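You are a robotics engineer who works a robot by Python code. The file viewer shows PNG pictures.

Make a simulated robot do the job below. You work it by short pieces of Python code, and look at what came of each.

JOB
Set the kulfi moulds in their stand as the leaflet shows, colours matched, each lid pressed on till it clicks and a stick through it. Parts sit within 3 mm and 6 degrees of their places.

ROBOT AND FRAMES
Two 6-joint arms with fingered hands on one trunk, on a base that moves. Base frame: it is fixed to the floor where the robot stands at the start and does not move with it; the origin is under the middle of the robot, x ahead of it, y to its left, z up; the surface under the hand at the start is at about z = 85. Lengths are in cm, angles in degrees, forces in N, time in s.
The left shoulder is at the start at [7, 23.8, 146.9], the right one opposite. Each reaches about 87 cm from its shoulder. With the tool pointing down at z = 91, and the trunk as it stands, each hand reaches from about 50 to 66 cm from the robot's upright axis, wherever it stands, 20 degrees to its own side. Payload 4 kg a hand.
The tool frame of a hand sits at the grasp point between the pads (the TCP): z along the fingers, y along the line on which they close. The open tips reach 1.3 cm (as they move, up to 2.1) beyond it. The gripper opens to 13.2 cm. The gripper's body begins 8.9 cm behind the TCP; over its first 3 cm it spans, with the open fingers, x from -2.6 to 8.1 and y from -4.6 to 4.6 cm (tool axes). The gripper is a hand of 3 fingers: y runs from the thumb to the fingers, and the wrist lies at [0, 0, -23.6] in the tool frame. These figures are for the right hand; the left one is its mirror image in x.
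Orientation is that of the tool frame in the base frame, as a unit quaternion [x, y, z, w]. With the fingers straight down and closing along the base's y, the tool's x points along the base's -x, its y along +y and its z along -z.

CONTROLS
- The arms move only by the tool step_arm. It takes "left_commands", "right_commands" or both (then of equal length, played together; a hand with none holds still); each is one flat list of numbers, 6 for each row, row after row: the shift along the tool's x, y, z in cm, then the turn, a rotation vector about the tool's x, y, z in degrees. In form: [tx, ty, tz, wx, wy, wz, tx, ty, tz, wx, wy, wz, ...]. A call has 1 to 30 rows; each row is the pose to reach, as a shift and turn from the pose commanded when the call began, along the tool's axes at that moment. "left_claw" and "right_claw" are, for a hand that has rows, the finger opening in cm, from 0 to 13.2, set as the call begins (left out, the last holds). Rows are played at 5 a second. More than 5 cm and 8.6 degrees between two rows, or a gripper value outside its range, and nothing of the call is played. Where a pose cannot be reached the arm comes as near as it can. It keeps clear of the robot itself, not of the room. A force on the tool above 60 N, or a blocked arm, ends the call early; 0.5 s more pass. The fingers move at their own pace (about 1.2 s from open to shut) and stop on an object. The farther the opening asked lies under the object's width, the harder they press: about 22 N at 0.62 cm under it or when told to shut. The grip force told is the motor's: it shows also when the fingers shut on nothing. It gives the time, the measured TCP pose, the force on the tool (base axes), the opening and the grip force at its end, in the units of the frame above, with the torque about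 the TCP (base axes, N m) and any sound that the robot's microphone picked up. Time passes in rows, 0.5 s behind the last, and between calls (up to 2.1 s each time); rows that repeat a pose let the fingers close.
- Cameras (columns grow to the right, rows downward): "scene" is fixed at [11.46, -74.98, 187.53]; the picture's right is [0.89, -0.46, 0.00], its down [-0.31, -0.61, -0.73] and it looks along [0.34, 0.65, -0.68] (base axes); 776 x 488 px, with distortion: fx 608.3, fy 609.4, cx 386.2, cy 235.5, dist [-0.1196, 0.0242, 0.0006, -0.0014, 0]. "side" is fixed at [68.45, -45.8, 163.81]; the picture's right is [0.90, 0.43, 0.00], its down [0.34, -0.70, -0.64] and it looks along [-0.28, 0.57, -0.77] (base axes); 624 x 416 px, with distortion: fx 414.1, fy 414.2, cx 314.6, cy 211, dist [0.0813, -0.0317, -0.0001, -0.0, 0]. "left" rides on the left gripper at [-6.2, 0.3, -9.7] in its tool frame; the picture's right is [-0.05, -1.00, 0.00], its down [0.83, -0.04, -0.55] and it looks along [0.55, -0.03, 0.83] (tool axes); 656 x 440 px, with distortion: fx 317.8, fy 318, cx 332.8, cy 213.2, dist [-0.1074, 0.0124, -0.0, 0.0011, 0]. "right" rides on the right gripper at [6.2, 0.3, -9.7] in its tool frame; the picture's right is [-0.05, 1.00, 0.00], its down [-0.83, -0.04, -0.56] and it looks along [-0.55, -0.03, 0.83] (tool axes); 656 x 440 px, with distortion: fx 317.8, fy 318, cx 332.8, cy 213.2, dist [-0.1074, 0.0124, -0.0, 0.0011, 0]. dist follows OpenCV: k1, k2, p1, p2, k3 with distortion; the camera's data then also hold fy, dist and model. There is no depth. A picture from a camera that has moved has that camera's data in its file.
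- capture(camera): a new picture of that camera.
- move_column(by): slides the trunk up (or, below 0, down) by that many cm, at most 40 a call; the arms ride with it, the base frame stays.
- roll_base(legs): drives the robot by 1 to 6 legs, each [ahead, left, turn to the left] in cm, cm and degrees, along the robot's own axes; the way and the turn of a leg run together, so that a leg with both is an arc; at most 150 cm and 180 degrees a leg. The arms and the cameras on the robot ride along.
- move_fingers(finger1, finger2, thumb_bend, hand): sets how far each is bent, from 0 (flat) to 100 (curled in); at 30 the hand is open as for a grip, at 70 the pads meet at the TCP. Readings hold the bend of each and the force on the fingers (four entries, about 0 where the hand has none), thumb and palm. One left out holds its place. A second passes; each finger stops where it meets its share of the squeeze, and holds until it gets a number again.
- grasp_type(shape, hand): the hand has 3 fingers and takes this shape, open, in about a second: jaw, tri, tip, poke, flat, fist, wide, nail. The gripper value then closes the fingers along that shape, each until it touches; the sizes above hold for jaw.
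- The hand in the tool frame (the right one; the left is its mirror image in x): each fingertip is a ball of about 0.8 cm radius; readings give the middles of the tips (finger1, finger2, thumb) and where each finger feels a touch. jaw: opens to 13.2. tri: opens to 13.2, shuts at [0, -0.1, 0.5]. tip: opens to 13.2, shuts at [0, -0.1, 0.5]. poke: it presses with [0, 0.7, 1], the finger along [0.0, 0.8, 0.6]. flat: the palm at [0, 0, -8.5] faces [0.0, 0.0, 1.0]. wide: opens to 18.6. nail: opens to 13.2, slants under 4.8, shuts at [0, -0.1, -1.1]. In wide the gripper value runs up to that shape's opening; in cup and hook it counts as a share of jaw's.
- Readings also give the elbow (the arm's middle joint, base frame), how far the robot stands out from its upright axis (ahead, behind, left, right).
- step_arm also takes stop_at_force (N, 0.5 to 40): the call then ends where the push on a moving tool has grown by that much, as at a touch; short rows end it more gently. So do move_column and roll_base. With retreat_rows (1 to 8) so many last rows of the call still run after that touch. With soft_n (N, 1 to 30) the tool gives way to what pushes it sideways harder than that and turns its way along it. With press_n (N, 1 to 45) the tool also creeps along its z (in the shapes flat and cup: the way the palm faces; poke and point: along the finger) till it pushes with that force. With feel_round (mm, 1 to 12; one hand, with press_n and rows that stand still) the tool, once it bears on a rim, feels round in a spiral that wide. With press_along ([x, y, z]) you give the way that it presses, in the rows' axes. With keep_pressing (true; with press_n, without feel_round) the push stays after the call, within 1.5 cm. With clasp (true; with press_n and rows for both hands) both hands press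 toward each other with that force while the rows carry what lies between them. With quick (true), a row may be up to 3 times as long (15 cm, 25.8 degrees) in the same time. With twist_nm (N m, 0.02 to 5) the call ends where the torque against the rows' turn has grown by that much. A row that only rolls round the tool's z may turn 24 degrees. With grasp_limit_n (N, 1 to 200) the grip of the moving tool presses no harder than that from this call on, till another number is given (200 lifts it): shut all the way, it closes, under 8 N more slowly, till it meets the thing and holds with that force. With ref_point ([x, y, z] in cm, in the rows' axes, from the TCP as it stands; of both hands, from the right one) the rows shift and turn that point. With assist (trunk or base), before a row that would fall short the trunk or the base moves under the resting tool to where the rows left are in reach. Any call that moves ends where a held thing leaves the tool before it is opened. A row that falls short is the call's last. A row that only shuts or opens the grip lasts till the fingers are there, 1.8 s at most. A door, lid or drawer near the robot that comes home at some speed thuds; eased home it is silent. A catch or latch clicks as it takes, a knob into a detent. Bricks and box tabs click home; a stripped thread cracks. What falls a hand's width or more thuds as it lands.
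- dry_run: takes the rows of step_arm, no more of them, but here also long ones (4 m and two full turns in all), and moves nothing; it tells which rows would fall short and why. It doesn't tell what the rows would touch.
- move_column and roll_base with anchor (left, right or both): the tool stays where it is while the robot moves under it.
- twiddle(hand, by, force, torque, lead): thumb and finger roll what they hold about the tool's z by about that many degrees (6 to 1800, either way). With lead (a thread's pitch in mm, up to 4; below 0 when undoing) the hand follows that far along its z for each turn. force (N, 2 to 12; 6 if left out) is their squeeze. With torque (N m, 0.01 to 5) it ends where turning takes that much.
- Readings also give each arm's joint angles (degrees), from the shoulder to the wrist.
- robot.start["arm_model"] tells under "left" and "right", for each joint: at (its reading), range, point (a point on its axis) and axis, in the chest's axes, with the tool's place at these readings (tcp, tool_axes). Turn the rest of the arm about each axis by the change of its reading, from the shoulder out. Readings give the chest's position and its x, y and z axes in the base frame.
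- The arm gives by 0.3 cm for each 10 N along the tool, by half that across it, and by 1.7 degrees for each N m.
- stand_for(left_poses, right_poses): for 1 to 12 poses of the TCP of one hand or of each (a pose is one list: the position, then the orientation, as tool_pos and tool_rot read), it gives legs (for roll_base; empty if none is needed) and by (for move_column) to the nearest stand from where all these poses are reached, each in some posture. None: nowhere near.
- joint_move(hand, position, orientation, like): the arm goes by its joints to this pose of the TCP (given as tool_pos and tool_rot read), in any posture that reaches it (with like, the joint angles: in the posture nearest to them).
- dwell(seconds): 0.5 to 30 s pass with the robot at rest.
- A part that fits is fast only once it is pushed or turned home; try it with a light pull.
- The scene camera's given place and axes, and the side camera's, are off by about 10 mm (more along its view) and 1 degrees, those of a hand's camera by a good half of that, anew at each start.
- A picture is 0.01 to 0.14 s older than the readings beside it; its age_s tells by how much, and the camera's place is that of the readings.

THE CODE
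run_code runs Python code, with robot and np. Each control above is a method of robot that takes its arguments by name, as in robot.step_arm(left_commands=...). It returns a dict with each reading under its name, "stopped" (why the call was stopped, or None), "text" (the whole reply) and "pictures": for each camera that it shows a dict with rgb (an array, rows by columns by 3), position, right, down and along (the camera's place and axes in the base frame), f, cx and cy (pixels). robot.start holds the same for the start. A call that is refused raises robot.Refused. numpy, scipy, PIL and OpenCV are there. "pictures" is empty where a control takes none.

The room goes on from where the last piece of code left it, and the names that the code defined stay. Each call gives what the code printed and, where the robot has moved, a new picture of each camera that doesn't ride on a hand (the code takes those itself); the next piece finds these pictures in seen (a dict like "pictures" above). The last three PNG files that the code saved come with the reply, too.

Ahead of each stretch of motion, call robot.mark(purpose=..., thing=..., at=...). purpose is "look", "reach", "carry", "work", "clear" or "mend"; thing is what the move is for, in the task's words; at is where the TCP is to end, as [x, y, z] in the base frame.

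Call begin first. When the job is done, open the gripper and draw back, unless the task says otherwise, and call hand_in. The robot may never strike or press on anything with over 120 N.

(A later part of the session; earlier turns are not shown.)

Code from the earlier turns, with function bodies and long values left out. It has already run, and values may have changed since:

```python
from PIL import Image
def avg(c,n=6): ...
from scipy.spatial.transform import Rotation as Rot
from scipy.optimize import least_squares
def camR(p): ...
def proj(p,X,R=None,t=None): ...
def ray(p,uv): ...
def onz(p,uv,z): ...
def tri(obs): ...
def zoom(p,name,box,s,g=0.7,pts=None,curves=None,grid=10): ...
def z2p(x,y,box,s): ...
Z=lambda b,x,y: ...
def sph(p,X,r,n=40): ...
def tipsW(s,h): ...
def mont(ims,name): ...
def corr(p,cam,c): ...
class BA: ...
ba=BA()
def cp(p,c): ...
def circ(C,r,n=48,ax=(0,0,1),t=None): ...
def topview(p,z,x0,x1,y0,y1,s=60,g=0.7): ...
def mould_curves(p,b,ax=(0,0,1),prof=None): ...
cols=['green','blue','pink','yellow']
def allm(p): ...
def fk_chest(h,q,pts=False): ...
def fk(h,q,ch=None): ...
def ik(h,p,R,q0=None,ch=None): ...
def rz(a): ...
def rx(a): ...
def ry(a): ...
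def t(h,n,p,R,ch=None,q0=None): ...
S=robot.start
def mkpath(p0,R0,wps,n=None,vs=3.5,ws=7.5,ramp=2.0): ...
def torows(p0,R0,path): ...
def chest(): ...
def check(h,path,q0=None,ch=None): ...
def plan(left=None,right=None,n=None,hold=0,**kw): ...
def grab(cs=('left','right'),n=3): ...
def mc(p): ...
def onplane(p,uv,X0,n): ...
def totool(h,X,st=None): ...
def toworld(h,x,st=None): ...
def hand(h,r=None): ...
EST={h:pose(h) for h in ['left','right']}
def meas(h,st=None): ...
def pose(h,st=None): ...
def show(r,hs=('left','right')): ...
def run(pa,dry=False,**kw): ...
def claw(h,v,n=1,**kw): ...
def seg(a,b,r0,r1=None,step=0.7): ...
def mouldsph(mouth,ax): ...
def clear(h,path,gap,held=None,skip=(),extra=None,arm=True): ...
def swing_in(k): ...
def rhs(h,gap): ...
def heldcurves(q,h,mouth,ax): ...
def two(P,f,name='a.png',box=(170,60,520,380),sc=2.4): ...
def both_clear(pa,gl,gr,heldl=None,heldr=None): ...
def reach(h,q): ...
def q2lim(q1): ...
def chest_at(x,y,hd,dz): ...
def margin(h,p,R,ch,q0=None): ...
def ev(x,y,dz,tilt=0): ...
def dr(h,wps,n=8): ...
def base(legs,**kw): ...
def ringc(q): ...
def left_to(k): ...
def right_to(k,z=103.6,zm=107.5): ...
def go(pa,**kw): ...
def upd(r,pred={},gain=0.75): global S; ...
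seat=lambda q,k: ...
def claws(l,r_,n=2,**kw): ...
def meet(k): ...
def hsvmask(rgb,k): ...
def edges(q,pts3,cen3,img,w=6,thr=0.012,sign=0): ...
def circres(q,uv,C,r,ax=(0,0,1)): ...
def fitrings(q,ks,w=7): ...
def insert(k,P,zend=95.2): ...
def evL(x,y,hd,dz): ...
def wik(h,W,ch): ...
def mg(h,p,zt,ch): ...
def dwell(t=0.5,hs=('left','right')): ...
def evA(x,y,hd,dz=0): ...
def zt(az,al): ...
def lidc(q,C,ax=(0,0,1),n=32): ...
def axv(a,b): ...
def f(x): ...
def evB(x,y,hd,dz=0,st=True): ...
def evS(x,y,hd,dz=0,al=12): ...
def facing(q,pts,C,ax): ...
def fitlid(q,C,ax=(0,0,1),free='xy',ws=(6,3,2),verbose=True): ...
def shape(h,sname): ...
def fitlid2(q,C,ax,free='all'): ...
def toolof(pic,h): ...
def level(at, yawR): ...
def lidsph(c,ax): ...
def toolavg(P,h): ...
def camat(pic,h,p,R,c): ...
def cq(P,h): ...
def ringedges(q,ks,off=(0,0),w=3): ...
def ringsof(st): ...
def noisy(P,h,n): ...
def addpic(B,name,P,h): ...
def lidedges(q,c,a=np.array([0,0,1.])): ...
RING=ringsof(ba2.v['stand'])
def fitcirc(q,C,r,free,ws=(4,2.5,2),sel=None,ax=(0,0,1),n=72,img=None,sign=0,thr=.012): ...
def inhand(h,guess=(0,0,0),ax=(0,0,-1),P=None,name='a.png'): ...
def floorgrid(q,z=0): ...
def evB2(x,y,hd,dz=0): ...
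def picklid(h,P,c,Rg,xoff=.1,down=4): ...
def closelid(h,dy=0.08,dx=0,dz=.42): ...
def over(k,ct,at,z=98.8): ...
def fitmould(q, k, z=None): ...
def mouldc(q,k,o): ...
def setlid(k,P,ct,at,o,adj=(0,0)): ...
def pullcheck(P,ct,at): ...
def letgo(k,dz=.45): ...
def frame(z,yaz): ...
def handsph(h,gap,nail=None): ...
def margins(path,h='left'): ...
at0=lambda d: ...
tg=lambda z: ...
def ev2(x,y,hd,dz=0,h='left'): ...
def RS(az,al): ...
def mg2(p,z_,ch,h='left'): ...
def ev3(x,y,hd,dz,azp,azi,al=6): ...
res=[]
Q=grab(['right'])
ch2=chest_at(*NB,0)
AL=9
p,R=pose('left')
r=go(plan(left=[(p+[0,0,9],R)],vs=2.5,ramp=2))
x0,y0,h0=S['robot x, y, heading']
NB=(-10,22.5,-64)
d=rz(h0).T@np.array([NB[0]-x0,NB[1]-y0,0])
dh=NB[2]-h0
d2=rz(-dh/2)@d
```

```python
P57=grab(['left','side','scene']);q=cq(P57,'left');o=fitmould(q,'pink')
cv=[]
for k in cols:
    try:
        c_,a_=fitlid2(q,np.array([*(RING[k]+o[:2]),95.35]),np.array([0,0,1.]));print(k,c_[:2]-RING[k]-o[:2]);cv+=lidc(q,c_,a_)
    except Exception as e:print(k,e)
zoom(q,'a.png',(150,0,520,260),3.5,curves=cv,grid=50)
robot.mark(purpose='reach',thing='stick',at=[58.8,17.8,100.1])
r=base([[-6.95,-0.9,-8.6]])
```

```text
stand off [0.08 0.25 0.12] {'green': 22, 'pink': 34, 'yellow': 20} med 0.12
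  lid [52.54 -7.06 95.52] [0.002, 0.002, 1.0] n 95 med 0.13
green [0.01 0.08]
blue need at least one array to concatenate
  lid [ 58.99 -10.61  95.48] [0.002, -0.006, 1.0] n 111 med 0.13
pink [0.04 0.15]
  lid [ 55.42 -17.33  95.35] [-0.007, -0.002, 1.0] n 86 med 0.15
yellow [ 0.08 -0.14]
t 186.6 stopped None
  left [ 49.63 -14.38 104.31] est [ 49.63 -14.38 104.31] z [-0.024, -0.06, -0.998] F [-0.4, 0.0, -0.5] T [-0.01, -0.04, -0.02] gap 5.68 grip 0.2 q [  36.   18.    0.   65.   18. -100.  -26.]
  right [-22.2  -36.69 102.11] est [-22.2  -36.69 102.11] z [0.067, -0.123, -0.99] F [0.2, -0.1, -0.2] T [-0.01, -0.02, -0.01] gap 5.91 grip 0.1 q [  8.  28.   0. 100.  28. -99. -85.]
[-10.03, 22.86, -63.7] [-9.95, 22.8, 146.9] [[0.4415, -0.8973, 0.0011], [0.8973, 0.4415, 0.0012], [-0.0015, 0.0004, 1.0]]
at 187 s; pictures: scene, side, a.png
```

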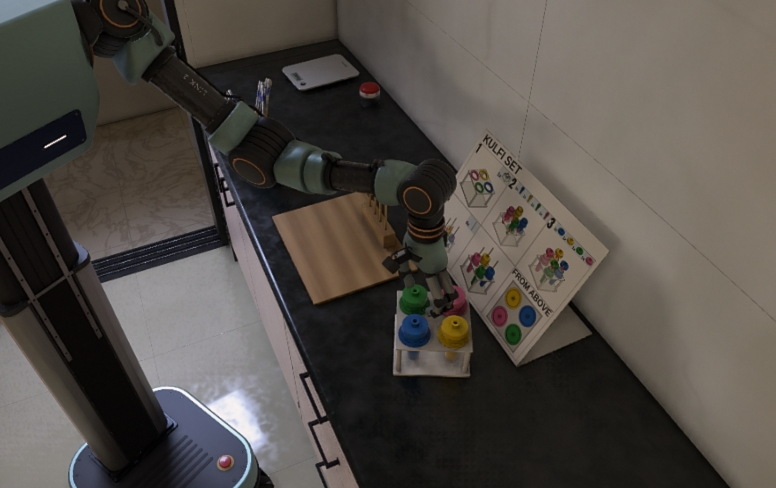

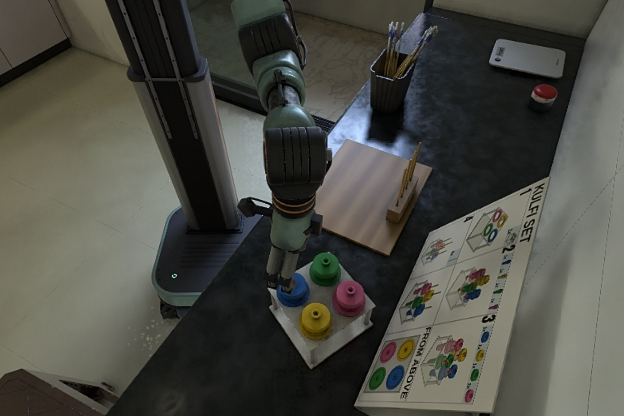

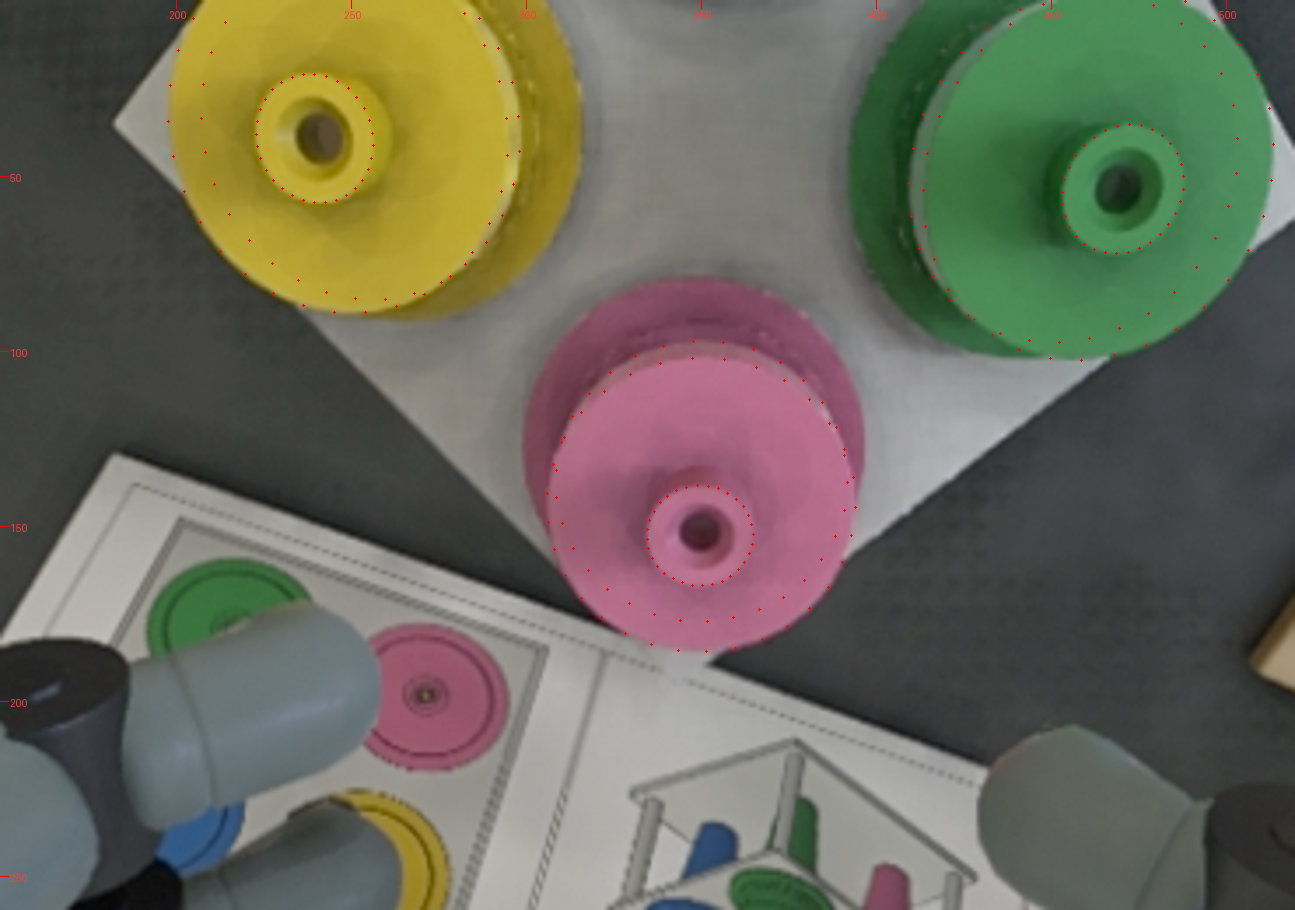

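```python
AZP=30;AZI=-33;AL=9
Rp=RS(AZP,AL);s4=np.array([*ba.v['s4'][:2],100.0])
pre=s4-7*zt(AZP,0)+[0,0,3.5]
q0=np.array(S['left_joint angles']);qe,e=ik('left',pre,Rp,[-10,10,0,85,110,85,15],chest());print(pre,qe.round(0),e)
jp=[fk('left',q0+(qe-q0)*u,chest()) for u in np.linspace(0,1,21)[1:]]
for p_,R_ in jp[1::2]:print(p_.round(1),R_[:,2].round(2))
clear('left',jp,5.7)
print([round(float(mg('left',[*ba.v[k][:2],z],zt(AZP,AL),chest())),1) for k in('s1','s4') for z in(100,106)],[round(float(mg('left',[*RING[k],z],zt(AZI,AL),chest())),1) for k in cols for z in(100,113)])
```

```text
[ 53.14  14.49 103.5 ] [ -6.   9.   0.  87. 109.  92.  10.] 3.185555174850199e-12
[ 48.5 -20.9 103.6] [-0.   -0.39 -0.92]
[ 47.7 -26.4 105.1] [ 0.03 -0.67 -0.74]
[ 47.9 -29.7 108.3] [ 0.11 -0.86 -0.5 ]
[ 49.5 -30.2 112. ] [ 0.25 -0.94 -0.24]
[ 52.4 -27.7 115. ] [ 0.44 -0.9  -0.02]
[ 55.8 -22.3 116.3] [ 0.66 -0.74  0.12]
[ 58.7 -14.6 115.2] [ 0.86 -0.49  0.15]
[ 59.7  -5.2 112.1] [ 0.98 -0.17  0.09]
[ 58.    4.8 107.8] [ 0.99  0.17 -0.03]
[ 53.1  14.5 103.5] [ 0.86  0.49 -0.16]
  clear left zmin 98.9 {}
[14.0, 12.3, 18.3, 14.9] [17.3, 10.4, 11.4, 12.0, 15.8, 14.6, 13.4, 16.5]
at 187 s; pictures: none, as the robot has not moved
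```

```python
r=robot.joint_move(hand='left',position=pre.tolist(),orientation=Rot.from_matrix(Rp).as_quat().tolist(),like=qe.tolist())
upd(r,{'left':(pre,Rp)},gain=.5);show(r,['left'])
print(r['text'][:200] if r['stopped'] else '')
if r['stopped'] is None: shape('left','jaw')
P58=grab(['left','side','scene']);q=cq(P58,'left')
cv=[proj(q,np.array([[*ba.v[k][:2],z] for z in np.linspace(89.95,101.95,13)])) for k in('s1','s2','s3','s4')]
zoom(q,'a.png',(0,0,656,440),2,curves=cv,grid=50)
```

```text
t 192.2 stopped None
  left [ 53.21  14.5  103.52] est [ 53.19  14.5  103.52] z [0.856, 0.494, -0.155] F [0.3, 0.7, 0.0] T [-0.01, -0.02, -0.01] gap 5.68 grip 0.0 q [ -8.   9.   0.  89. 109.  92.   9.]

t 193.1 stopped None
  left [ 53.23  14.45 103.54] est [ 53.22  14.46 103.53] z [0.857, 0.491, -0.158] F [-0.8, -0.3, 0.0] T [0.01, 0.0, 0.03] gap 12.97 grip 0.1 q [ -8.   9.   0.  89. 109.  92.   9.]
  tips [[-1.22, 7.28, 0.56], [1.21, 7.38, 0.41], [0.0, -7.44, 0.47]] ff [0.0, 0.0, 0.0, 0.0, 0.0, 0.1] {}
at 193 s; pictures: scene, side, a.png
```

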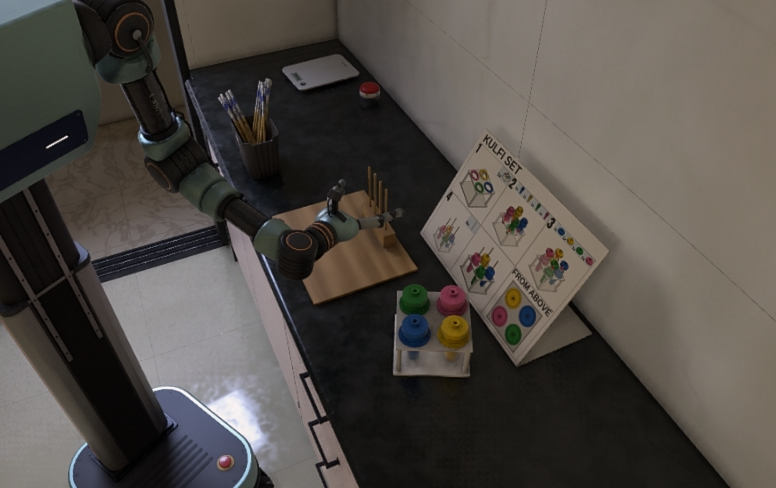

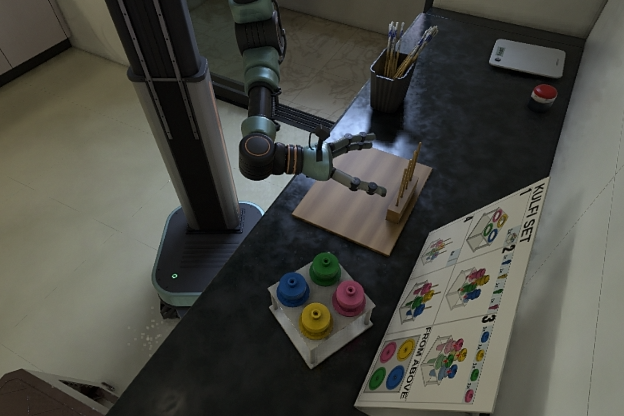

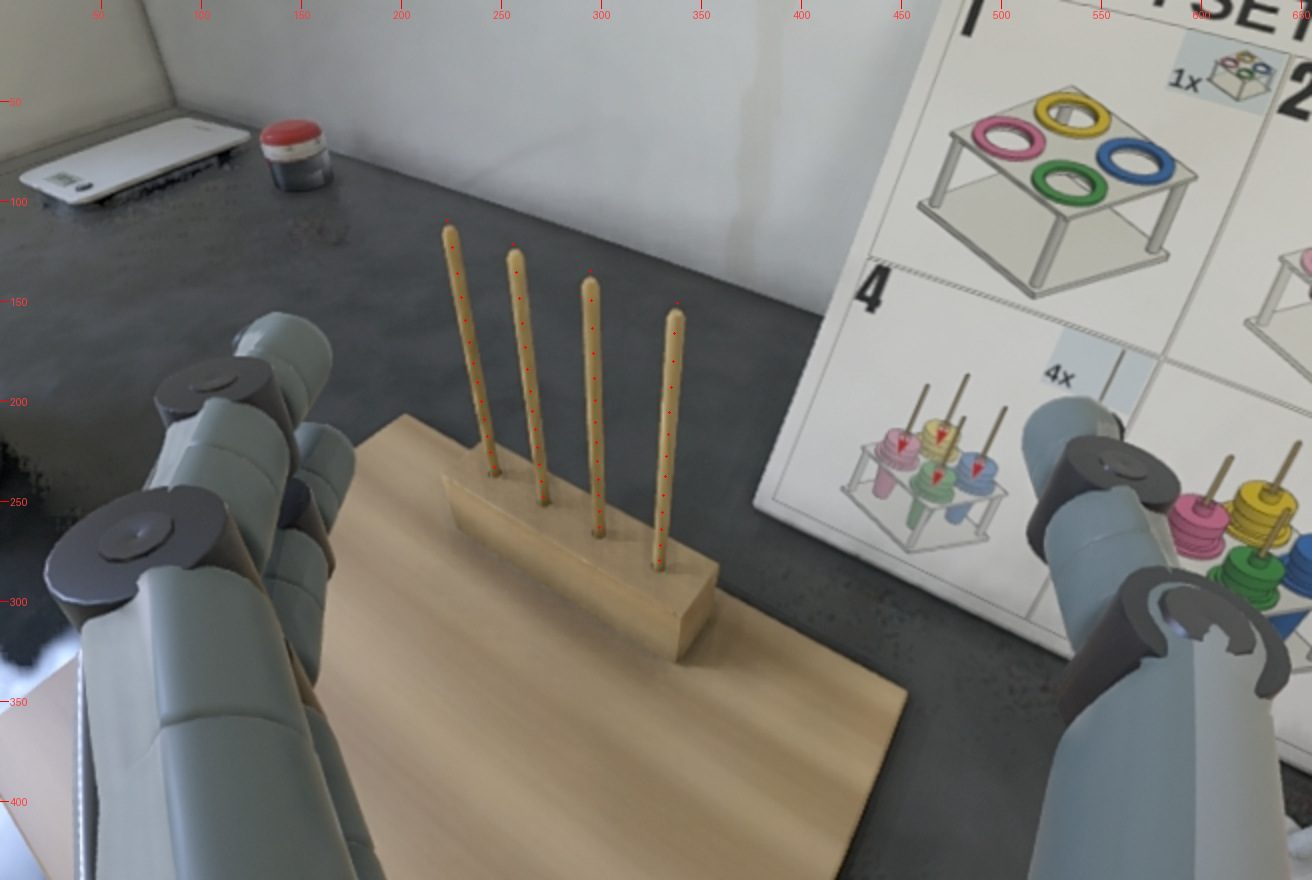

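```python
from scipy.ndimage import map_coordinates as mc_, gaussian_filter as gf_
RST=.275
def samp(q,uv):
    if 'sm' not in q:q['sm']=np.dstack([gf_(np.sqrt(q['rgb'][...,i].astype(float)),.5) for i in range(3)])
    return np.stack([mc_(q['sm'][...,i],[uv[...,1],uv[...,0]],order=3,mode='nearest',prefilter=False) for i in range(3)],-1)
def stickpts(q,A,B,n=30,srch=4):
    A=np.array(A,float);B=np.array(B,float);d=(B-A)/np.linalg.norm(B-A);o=[]
    for t in np.linspace(0,1,n):
        C=A+(B-A)*t;s=np.cross(d,C-q['position']);s/=np.linalg.norm(s)
        c,c2,e=proj(q,np.array([C,C+.1*d,C+RST*s]));tn=(c2-c)/np.linalg.norm(c2-c);nn=np.array([-tn[1],tn[0]]);w=abs((e-c)@nn)
        H,Wd=q['rgb'].shape[:2]
        if not(4<c[0]<Wd-5 and 4<c[1]<H-5):continue
        x=np.arange(-(w*1.25+srch+2),w*1.25+srch+2,.1)
        pr=np.mean([samp(q,c+k*tn+np.outer(x,nn)) for k in(-1,0,1)],0);g=np.linalg.norm(np.gradient(pr,.1,axis=0),axis=1);g=gf_(g,2)
        sc=np.sqrt(np.outer(g,g));Wm=x[None,:]-x[:,None];Cm=(x[None,:]+x[:,None])/2
        sc[(np.abs(Wm-2*w)>max(.2*2*w,.8))|(np.abs(Cm)>srch)]=0;i,j=np.unravel_index(sc.argmax(),sc.shape)
        o.append([*(c+Cm[i,j]*nn),sc[i,j],Wm[i,j]/(2*w),t])
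    return np.array(o)
def lineres(q,uv,A,B):
    r=ray(q,uv);r=r/np.linalg.norm(r,axis=1)[:,None];n=np.cross(np.array(B)-A,np.array(A)-q['position']);n/=np.linalg.norm(n);return r@n*q['f']
def stickend(q,E,d,srch=.6):
    # end of the stick near E, d pointing outward; gives the image point of the end's outline on the axis
    t=np.arange(-srch,srch,.01);uv=proj(q,E+np.outer(t,d));s=np.r_[0,np.cumsum(np.linalg.norm(np.diff(uv,axis=0),axis=1))]
    g=np.linalg.norm(np.gradient(samp(q,uv),s,axis=0),axis=1);i=gf_(g,2).argmax();return uv[i],t[i],g[i]
qs=[cq(P58,'left'),cp(P58['side'],'side'),cp(P58['scene'],'scene')]
ST={}
for k in('s1','s2','s3','s4'):
    A=np.array([*ba.v[k][:2],90.6]);B=np.array([*ba.v[k][:2],101.2])
    for qq,nm in zip(qs,('left','side','scene')):
        U=stickpts(qq,A,B,srch=3 if nm=='left' else 1.5);rs=lineres(qq,U[:,:2],A,B)
        sc=np.linalg.norm(B-qq['position'])/qq['f']
        pf=least_squares(lambda x:rs-x[0]-x[1]*U[:,4],[0,0],loss='cauchy',f_scale=.2)
        print(k,nm,'off bottom %.2f top %.2f cm'%(pf.x[0]*np.linalg.norm(A-qq['position'])/qq['f'],pf.x.sum()*sc),'med %.2f'%np.median(abs(pf.fun)),'w %.2f'%np.median(U[:,3]),'top',np.round(stickend(qq,np.array([*ba.v[k][:2],101.9]),np.array([0,0,1.]))[1:],2))
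mont([[zoom(qs[1],None,(310,115,440,235),7,curves=[proj(qs[1],np.array([[*ba.v[k][:2],z] for z in (89.95,96,101.95)])) for k in('s1','s2','s3','s4')]),zoom(qs[2],None,(320,150,420,260),7.5,curves=[proj(qs[2],np.array([[*ba.v[k][:2],z] for z in (89.95,96,101.95)])) for k in('s1','s2','s3','s4')])]],'a.png')
```

```text
s1 left off bottom 0.00 top 0.01 cm med 0.07 w 0.98 top [-0.14  2.67]
s1 side off bottom -0.37 top 0.16 cm med 0.21 w 0.71 top [0.25 3.45]
s1 scene off bottom -0.02 top 0.10 cm med 0.04 w 1.07 top [0.11 1.85]
s2 left off bottom -0.02 top -0.02 cm med 0.07 w 0.98 top [-0.14  3.42]
s2 side off bottom -0.40 top -0.15 cm med 0.16 w 1.19 top [0.28 0.82]
s2 scene off bottom -0.03 top 0.03 cm med 0.07 w 1.09 top [0.21 2.79]
s3 left off bottom 0.03 top 0.03 cm med 0.09 w 0.99 top [-0.13  2.98]
s3 side off bottom -0.04 top -0.13 cm med 0.70 w 0.94 top [-0.13  2.87]
s3 scene off bottom 0.05 top 0.08 cm med 0.07 w 1.20 top [0.19 2.51]
s4 left off bottom 0.00 top -0.00 cm med 0.07 w 0.98 top [-0.13  3.25]
s4 side off bottom -0.00 top -0.08 cm med 0.09 w 1.10 top [-0.04  2.68]
s4 scene off bottom 0.20 top 0.01 cm med 0.10 w 1.02 top [0.14 2.84]
at 193 s; pictures: a.png
```

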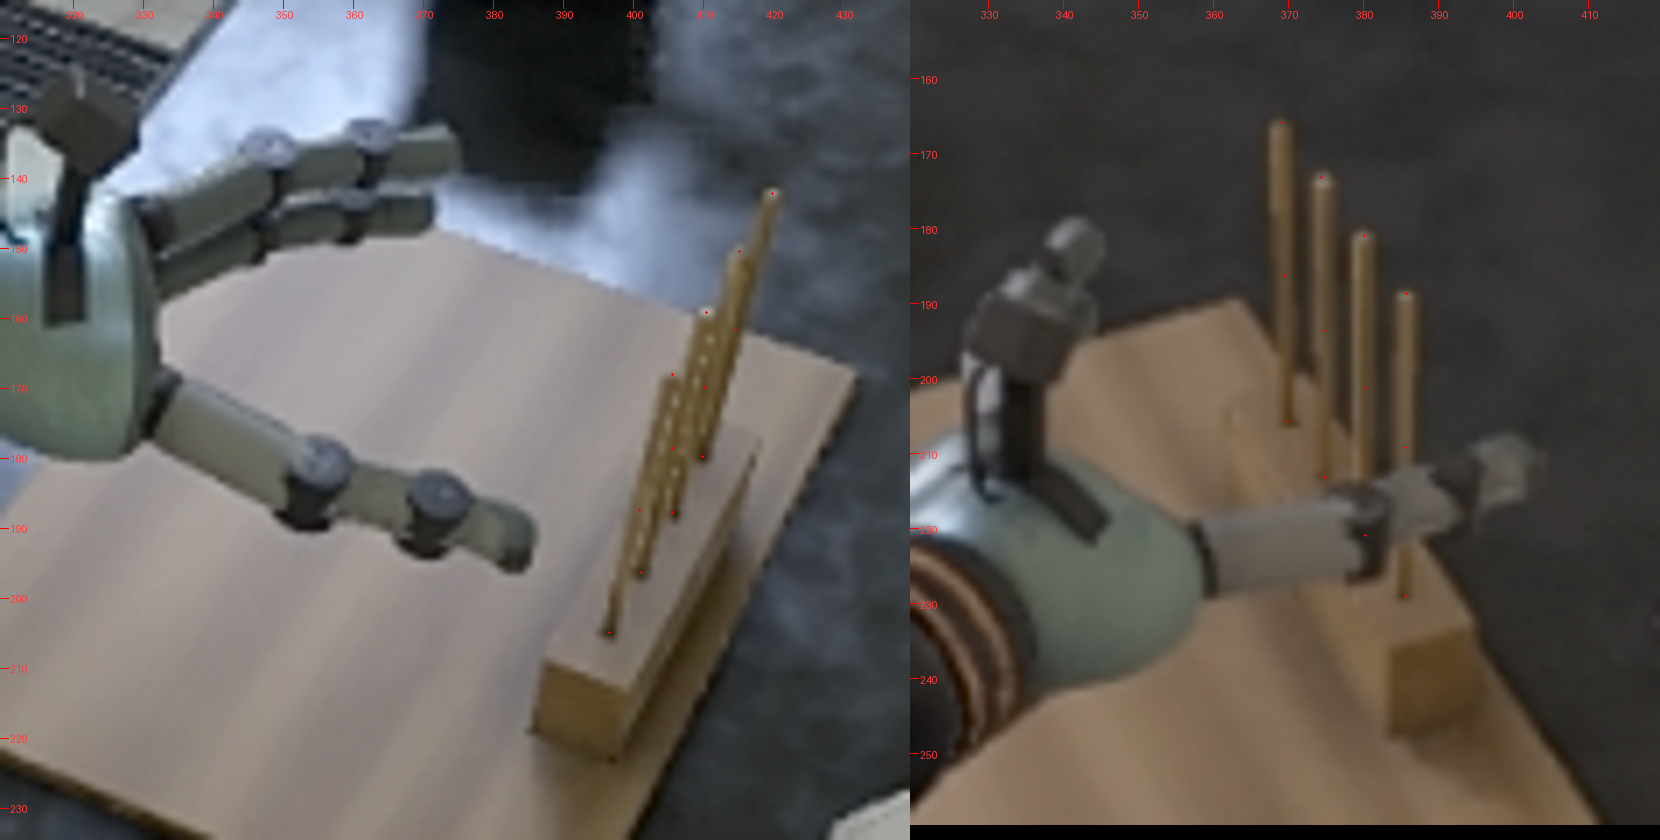

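```python
ZG=99.9
def stickpose(k,back=0,dz=0,zoff=.25,R=None):
    R=Rp if R is None else R
    return np.array([*ba.v[k][:2],ZG+dz])-R@[0,-.03,zoff]-back*zt(AZP,0),R
EST['left']=toolavg(P58,'left')
pa=plan(left=[stickpose('s4',4.5,1.0),stickpose('s4',2.4)],n=7,ramp=2)
r=go(pa,left_claw=1.7,grasp_limit_n=6);hand('left')
P59=grab(['left','side']);q=cq(P59,'left');qs_=cp(P59['side'],'side')
cv=lambda q:[proj(q,np.array([[*ba.v[k][:2],z] for z in np.linspace(89.95,101.95,13)])) for k in('s1','s2','s3','s4')]
p,R=toolavg(P59,'left');tp=np.array(S['left_fingertips'])@R.T+p
mont([[zoom(q,None,(170,60,520,400),2.6,curves=cv(q),pts=proj(q,tp),grid=50),zoom(qs_,None,(330,130,440,240),8,curves=cv(qs_),pts=proj(qs_,tp))]],'a.png')
```

```text
t 195.7 stopped None
  left [56.87 16.69 99.8 ] est [56.88 16.69 99.83] z [0.857, 0.491, -0.158] F [-0.6, 0.6, -0.5] T [0.03, -0.02, 0.0] gap 1.7 grip 0.2 q [ -6.  14.   0.  78. 113.  88.  17.]
  tips [[-1.26, 1.53, 0.54], [1.14, 1.48, 0.56], [0.02, -1.63, 0.39]] ff [0.0, 0.0, 0.0, 0.0, 0.1, 0.0] {}
at 196 s; pictures: scene, side, a.png
```

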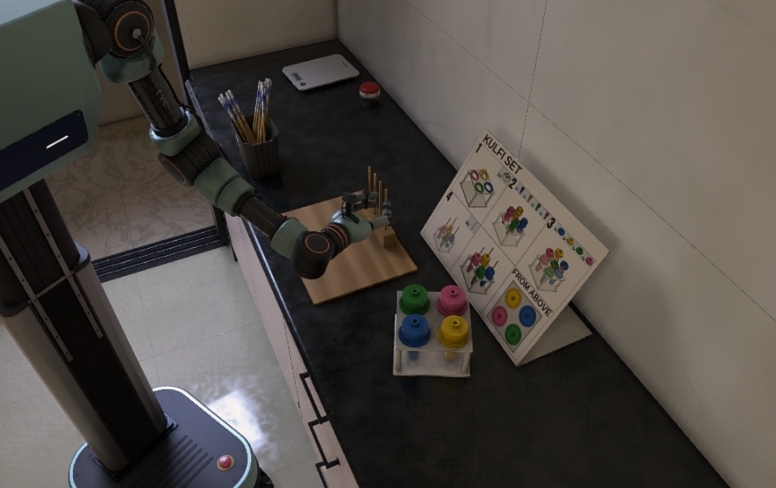

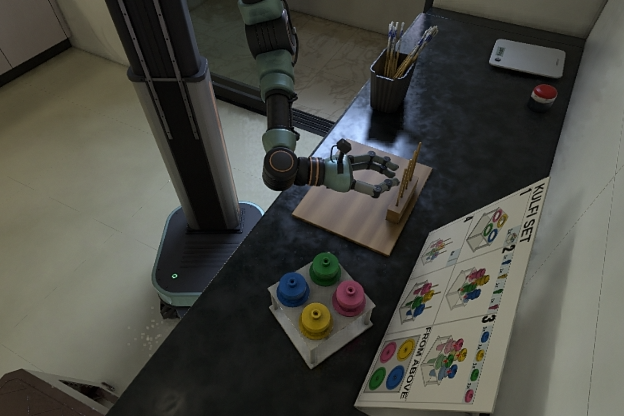

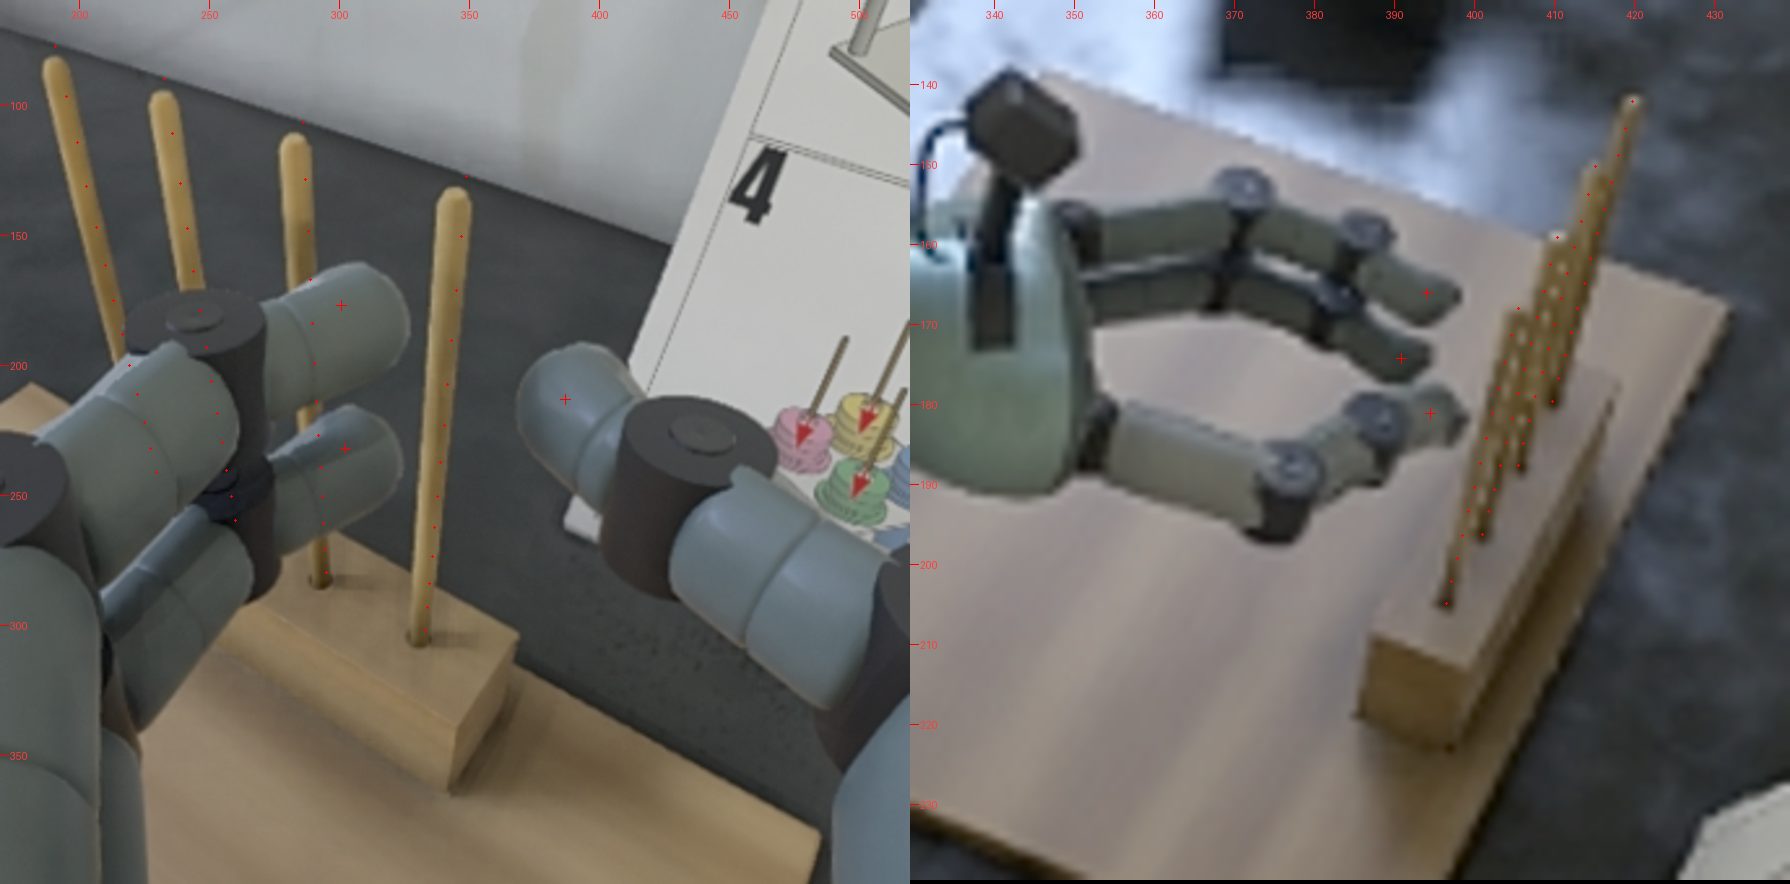

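```python
def fitsticks(q,ks,o0=(0,0,0),ZT=101.9):
    o=np.array(o0,float)
    for it in range(2):
        D={}
        for k in ks:
            P0=np.array([*ba.v[k][:2],0])+o
            U=stickpts(q,P0+[0,0,90.8],P0+[0,0,101.2],40,srch=7 if it==0 else 2.5);U=U[(abs(U[:,3]-1)<.12)&(U[:,2]>.8)]
            D[k]=(U,stickend(q,P0+[0,0,ZT],np.array([0,0,1.]))[0])
        def f(x):
            r=[]
            for k,(U,e) in D.items():
                P0=np.array([*ba.v[k][:2],0])+x
                r+=[lineres(q,U[:,:2],P0+[0,0,90],P0+[0,0,102])*.5,[(proj(q,P0[None]+[0,0,ZT])[0,1]-e[1])]]
            return np.concatenate(r+[x*1.0])
        s=least_squares(f,o,loss='cauchy',f_scale=.25);o=s.x
    print('  sticks off',o.round(2),{k:len(v[0]) for k,v in D.items()},'med %.2f'%np.median(abs(s.fun)));return o
KS=['s1','s2','s3','s4']
o58=fitsticks(cq(P58,'left'),KS);o59=fitsticks(q,KS)
p,R=toolavg(P59,'left')
print((np.array([*ba.v['s4'][:2],ZG])+o59-p)@R)
for P_,o_ in((P58,o58),(P59,o59)):
    qq=cq(P_,'left');print([ (proj(qq,np.array([[*ba.v[k][:2],89.95]])+o_)[0]).round(1).tolist() for k in KS])
zoom(q,'a.png',(170,60,420,340),4,curves=[proj(q,np.array([[*ba.v[k][:2],z] for z in np.linspace(89.95,101.9,13)])+o59) for k in KS],grid=10)
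```

```text
sticks off [ 0.    0.01 -0.14] {'s1': 37, 's2': 34, 's3': 35, 's4': 39} med 0.09
  sticks off [-0.01  0.15 -0.16] {'s1': 24, 's2': 15, 's3': 13, 's4': 38} med 0.06
[-0.33 -0.01  2.68]
[[246.7, 234.5], [271.4, 248.6], [299.5, 264.0], [329.1, 280.5]]
[[228.7, 242.1], [258.6, 260.3], [293.4, 280.4], [330.9, 302.4]]
at 196 s; pictures: a.png
```

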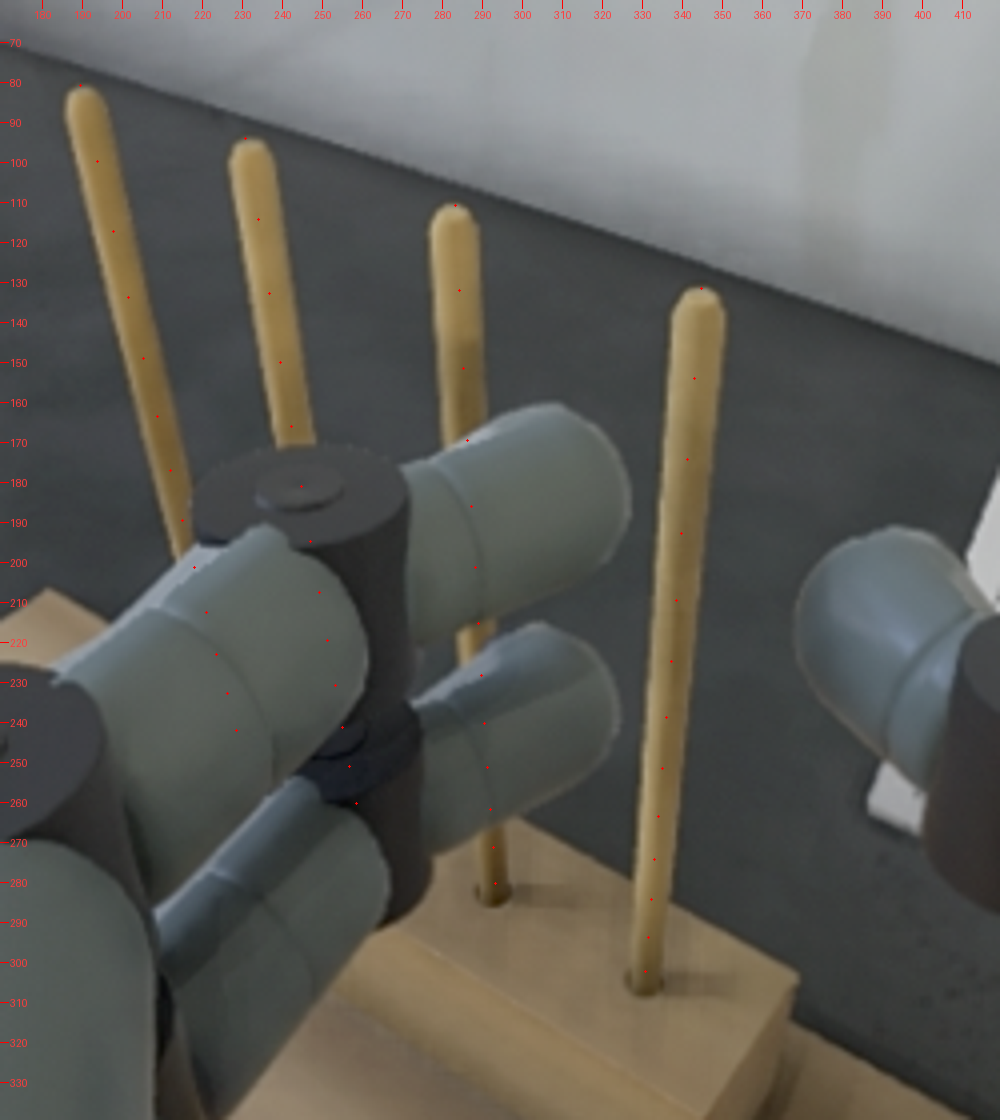

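```python
ZG=99.95
def gripstick(k,P,o,y=-.12,z=.42):
    p,R=toolavg(P,'left');EST['left']=(p,R)
    tg=np.array([*ba.v[k][:2],ZG])+o-Rp@[0,y,z]
    r=go(plan(left=[(tg,Rp)],vs=.9,ramp=1),stop_at_force=2.5)
    return r
r=gripstick('s4',P59,o59)
P60=grab(['left']);q=cq(P60,'left');o60=fitsticks(q,KS,o59);p,R=toolavg(P60,'left')
c=np.array([*ba.v['s4'][:2],ZG])+o60;print('stick in tool',(c-p)@R)
zoom(q,'a.png',(170,60,450,360),3.5,curves=[proj(q,np.array([[*ba.v[k][:2],z] for z in np.linspace(89.95,101.9,13)])+o60) for k in KS],grid=10)
```

```text
t 197.1 stopped None
  left [58.8  17.93 99.96] est [58.79 17.96 99.93] z [0.855, 0.494, -0.158] F [-0.4, 0.2, -0.5] T [-0.03, 0.0, -0.03] gap 1.66 grip 0.1 q [ -6.  17.   0.  77. 116.  87.  18.]
  sticks off [-0.04 -0.04 -0.06] {'s1': 21, 's2': 8, 's3': 9, 's4': 37} med 0.04
stick in tool [-0.03 -0.22  0.35]
at 197 s; pictures: scene, side, a.png
```

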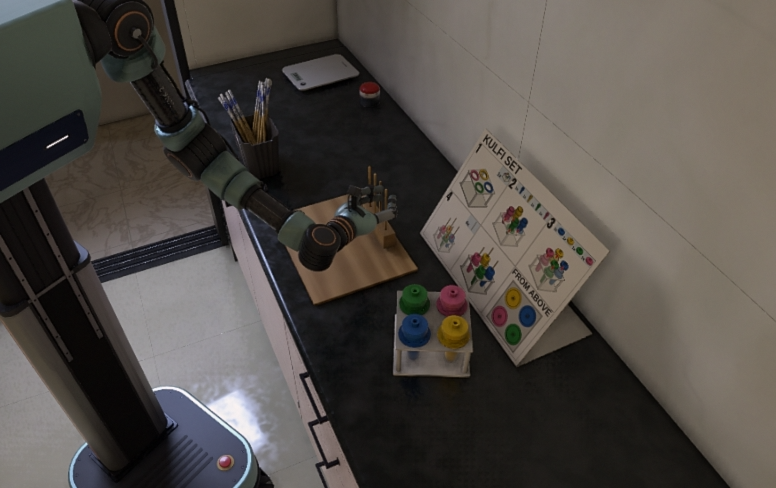

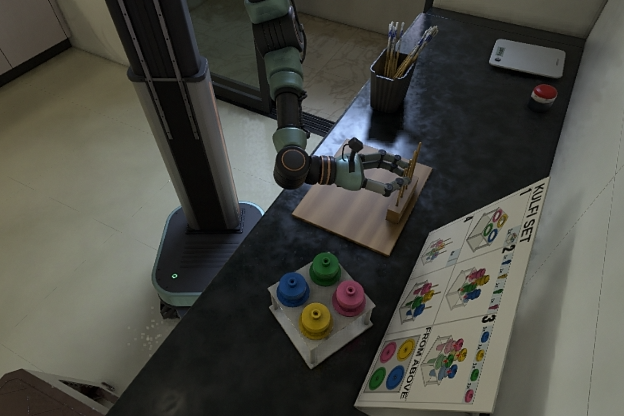

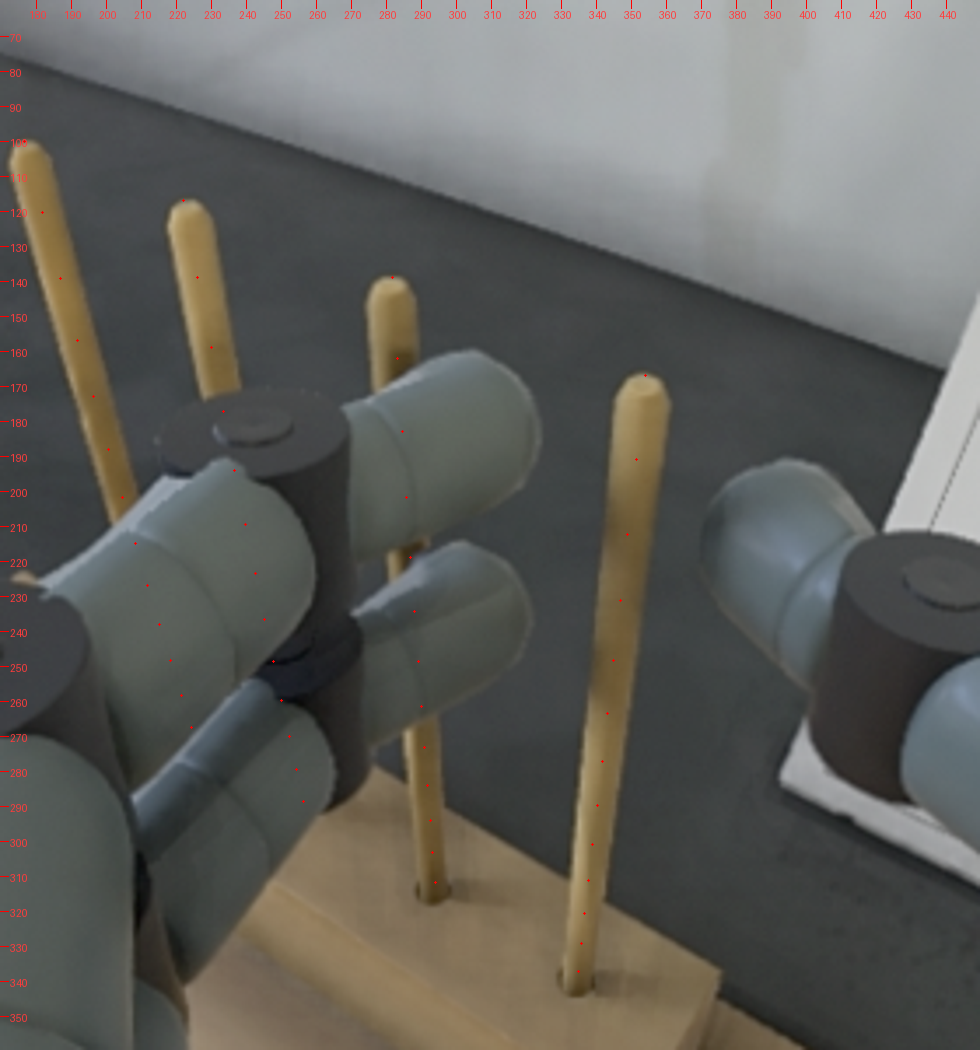

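```python
def closestick(d=(0,0,0),N=5):
    p,R=pose('left')
    r=run({'left':[(p+R@np.array(d)*u,R) for u in(.6,1,1,1,1)]},grasp_limit_n=N,left_claw=0);hand('left');return r
r=closestick((0,-.1,-.1))
P61=grab(['left']);q=cq(P61,'left');o61=fitsticks(q,KS[:3],o60);p,R=toolavg(P61,'left')
c=np.array([*ba.v['s4'][:2],ZG])+o61;print('stick in tool',(c-p)@R)
zoom(q,'a.png',(170,60,450,360),3.5,curves=[proj(q,np.array([[*ba.v[k][:2],z] for z in np.linspace(89.95,101.9,13)])+o61) for k in KS],grid=10)
```

```text
t 198.7 stopped None
  left [58.75 17.72 99.93] est [58.75 17.74 99.93] z [0.857, 0.491, -0.158] F [-0.1, -0.5, 0.4] T [-0.04, 0.02, 0.02] gap 0.02 grip 4.7 q [ -6.  17.   0.  77. 116.  87.  18.]
  extra {'left_mean force': [0.05, 0.02, 0.11], 'right_mean force': [0.21, -0.28, 0.01]}
  tips [[-1.17, 0.85, 0.61], [1.18, 0.81, 0.61], [-0.02, -0.94, 0.4]] ff [2.6, 3.4, 0.1, 0.0, 6.0, 0.1] {'left_touch': [[-1.11, 0.29, 0.32], [1.27, 0.19, 0.57], [-0.02, -0.39, 0.52]]}
  sticks off [-0.09 -0.23 -0.04] {'s1': 26, 's2': 13, 's3': 8} med 0.03
stick in tool [-0.03 -0.2   0.31]
at 199 s; pictures: scene, side, a.png
```

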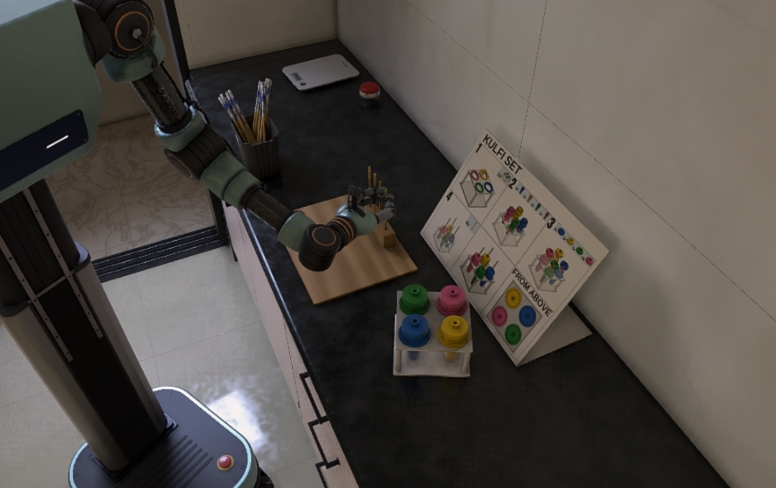

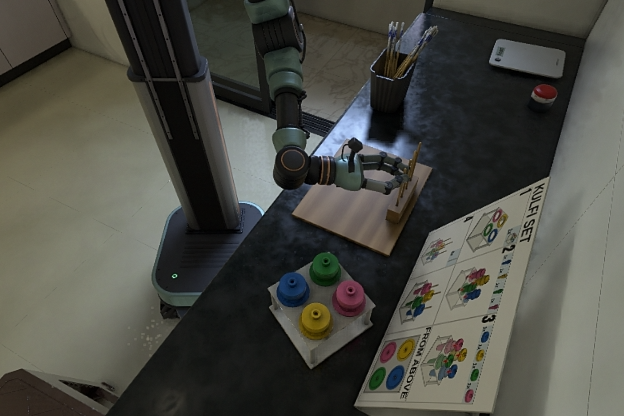

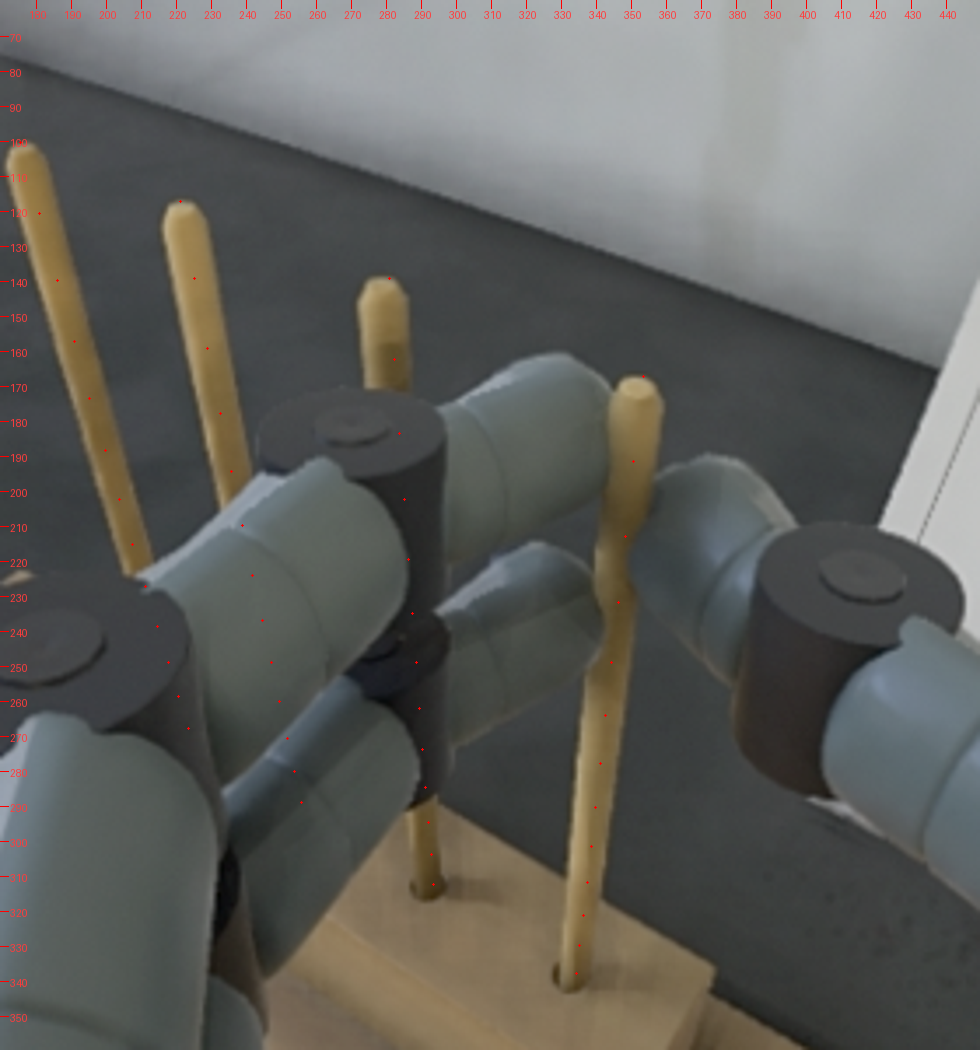

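```python
p,R=pose('left')
robot.mark(purpose='carry',thing='stick',at=[55.0,-17.0,112.5])
r=go(plan(left=[(p+[0,0,5.2],R)],vs=.8,ramp=1),stop_at_force=4);hand('left')
P62=grab(['left','side','scene']);q=cq(P62,'left');p,R=toolavg(P62,'left')
g=p+R@[0,-.2,.42]
ln=np.array([g+[0,0,-t] for t in np.arange(-2,15,1.)])
qs_=cp(P62['side'],'side');qc_=cp(P62['scene'],'scene')
mont([[zoom(q,None,(250,140,430,440),3,curves=[proj(q,ln)],grid=20),zoom(qs_,None,(370,130,440,240),8,curves=[proj(qs_,ln)]),zoom(qc_,None,(350,150,420,260),8,curves=[proj(qc_,ln)])]],'a.png')
```

```text
t 201.3 stopped None
  left [ 58.75  17.72 105.14] est [ 58.75  17.73 105.14] z [0.852, 0.499, -0.156] F [1.0, -0.3, -0.7] T [0.02, 0.0, -0.01] gap 0.02 grip 5.3 q [ -8.  20.   0.  89. 120.  92.  10.]
  tips [[-1.17, 0.85, 0.61], [1.18, 0.81, 0.61], [-0.02, -0.94, 0.4]] ff [2.7, 3.2, 0.1, 0.0, 6.1, 0.1] {'left_touch': [[-1.07, 0.21, 0.35], [1.08, 0.11, 0.55], [0.0, -0.33, 0.51]]}
at 201 s; pictures: scene, side, a.png
```

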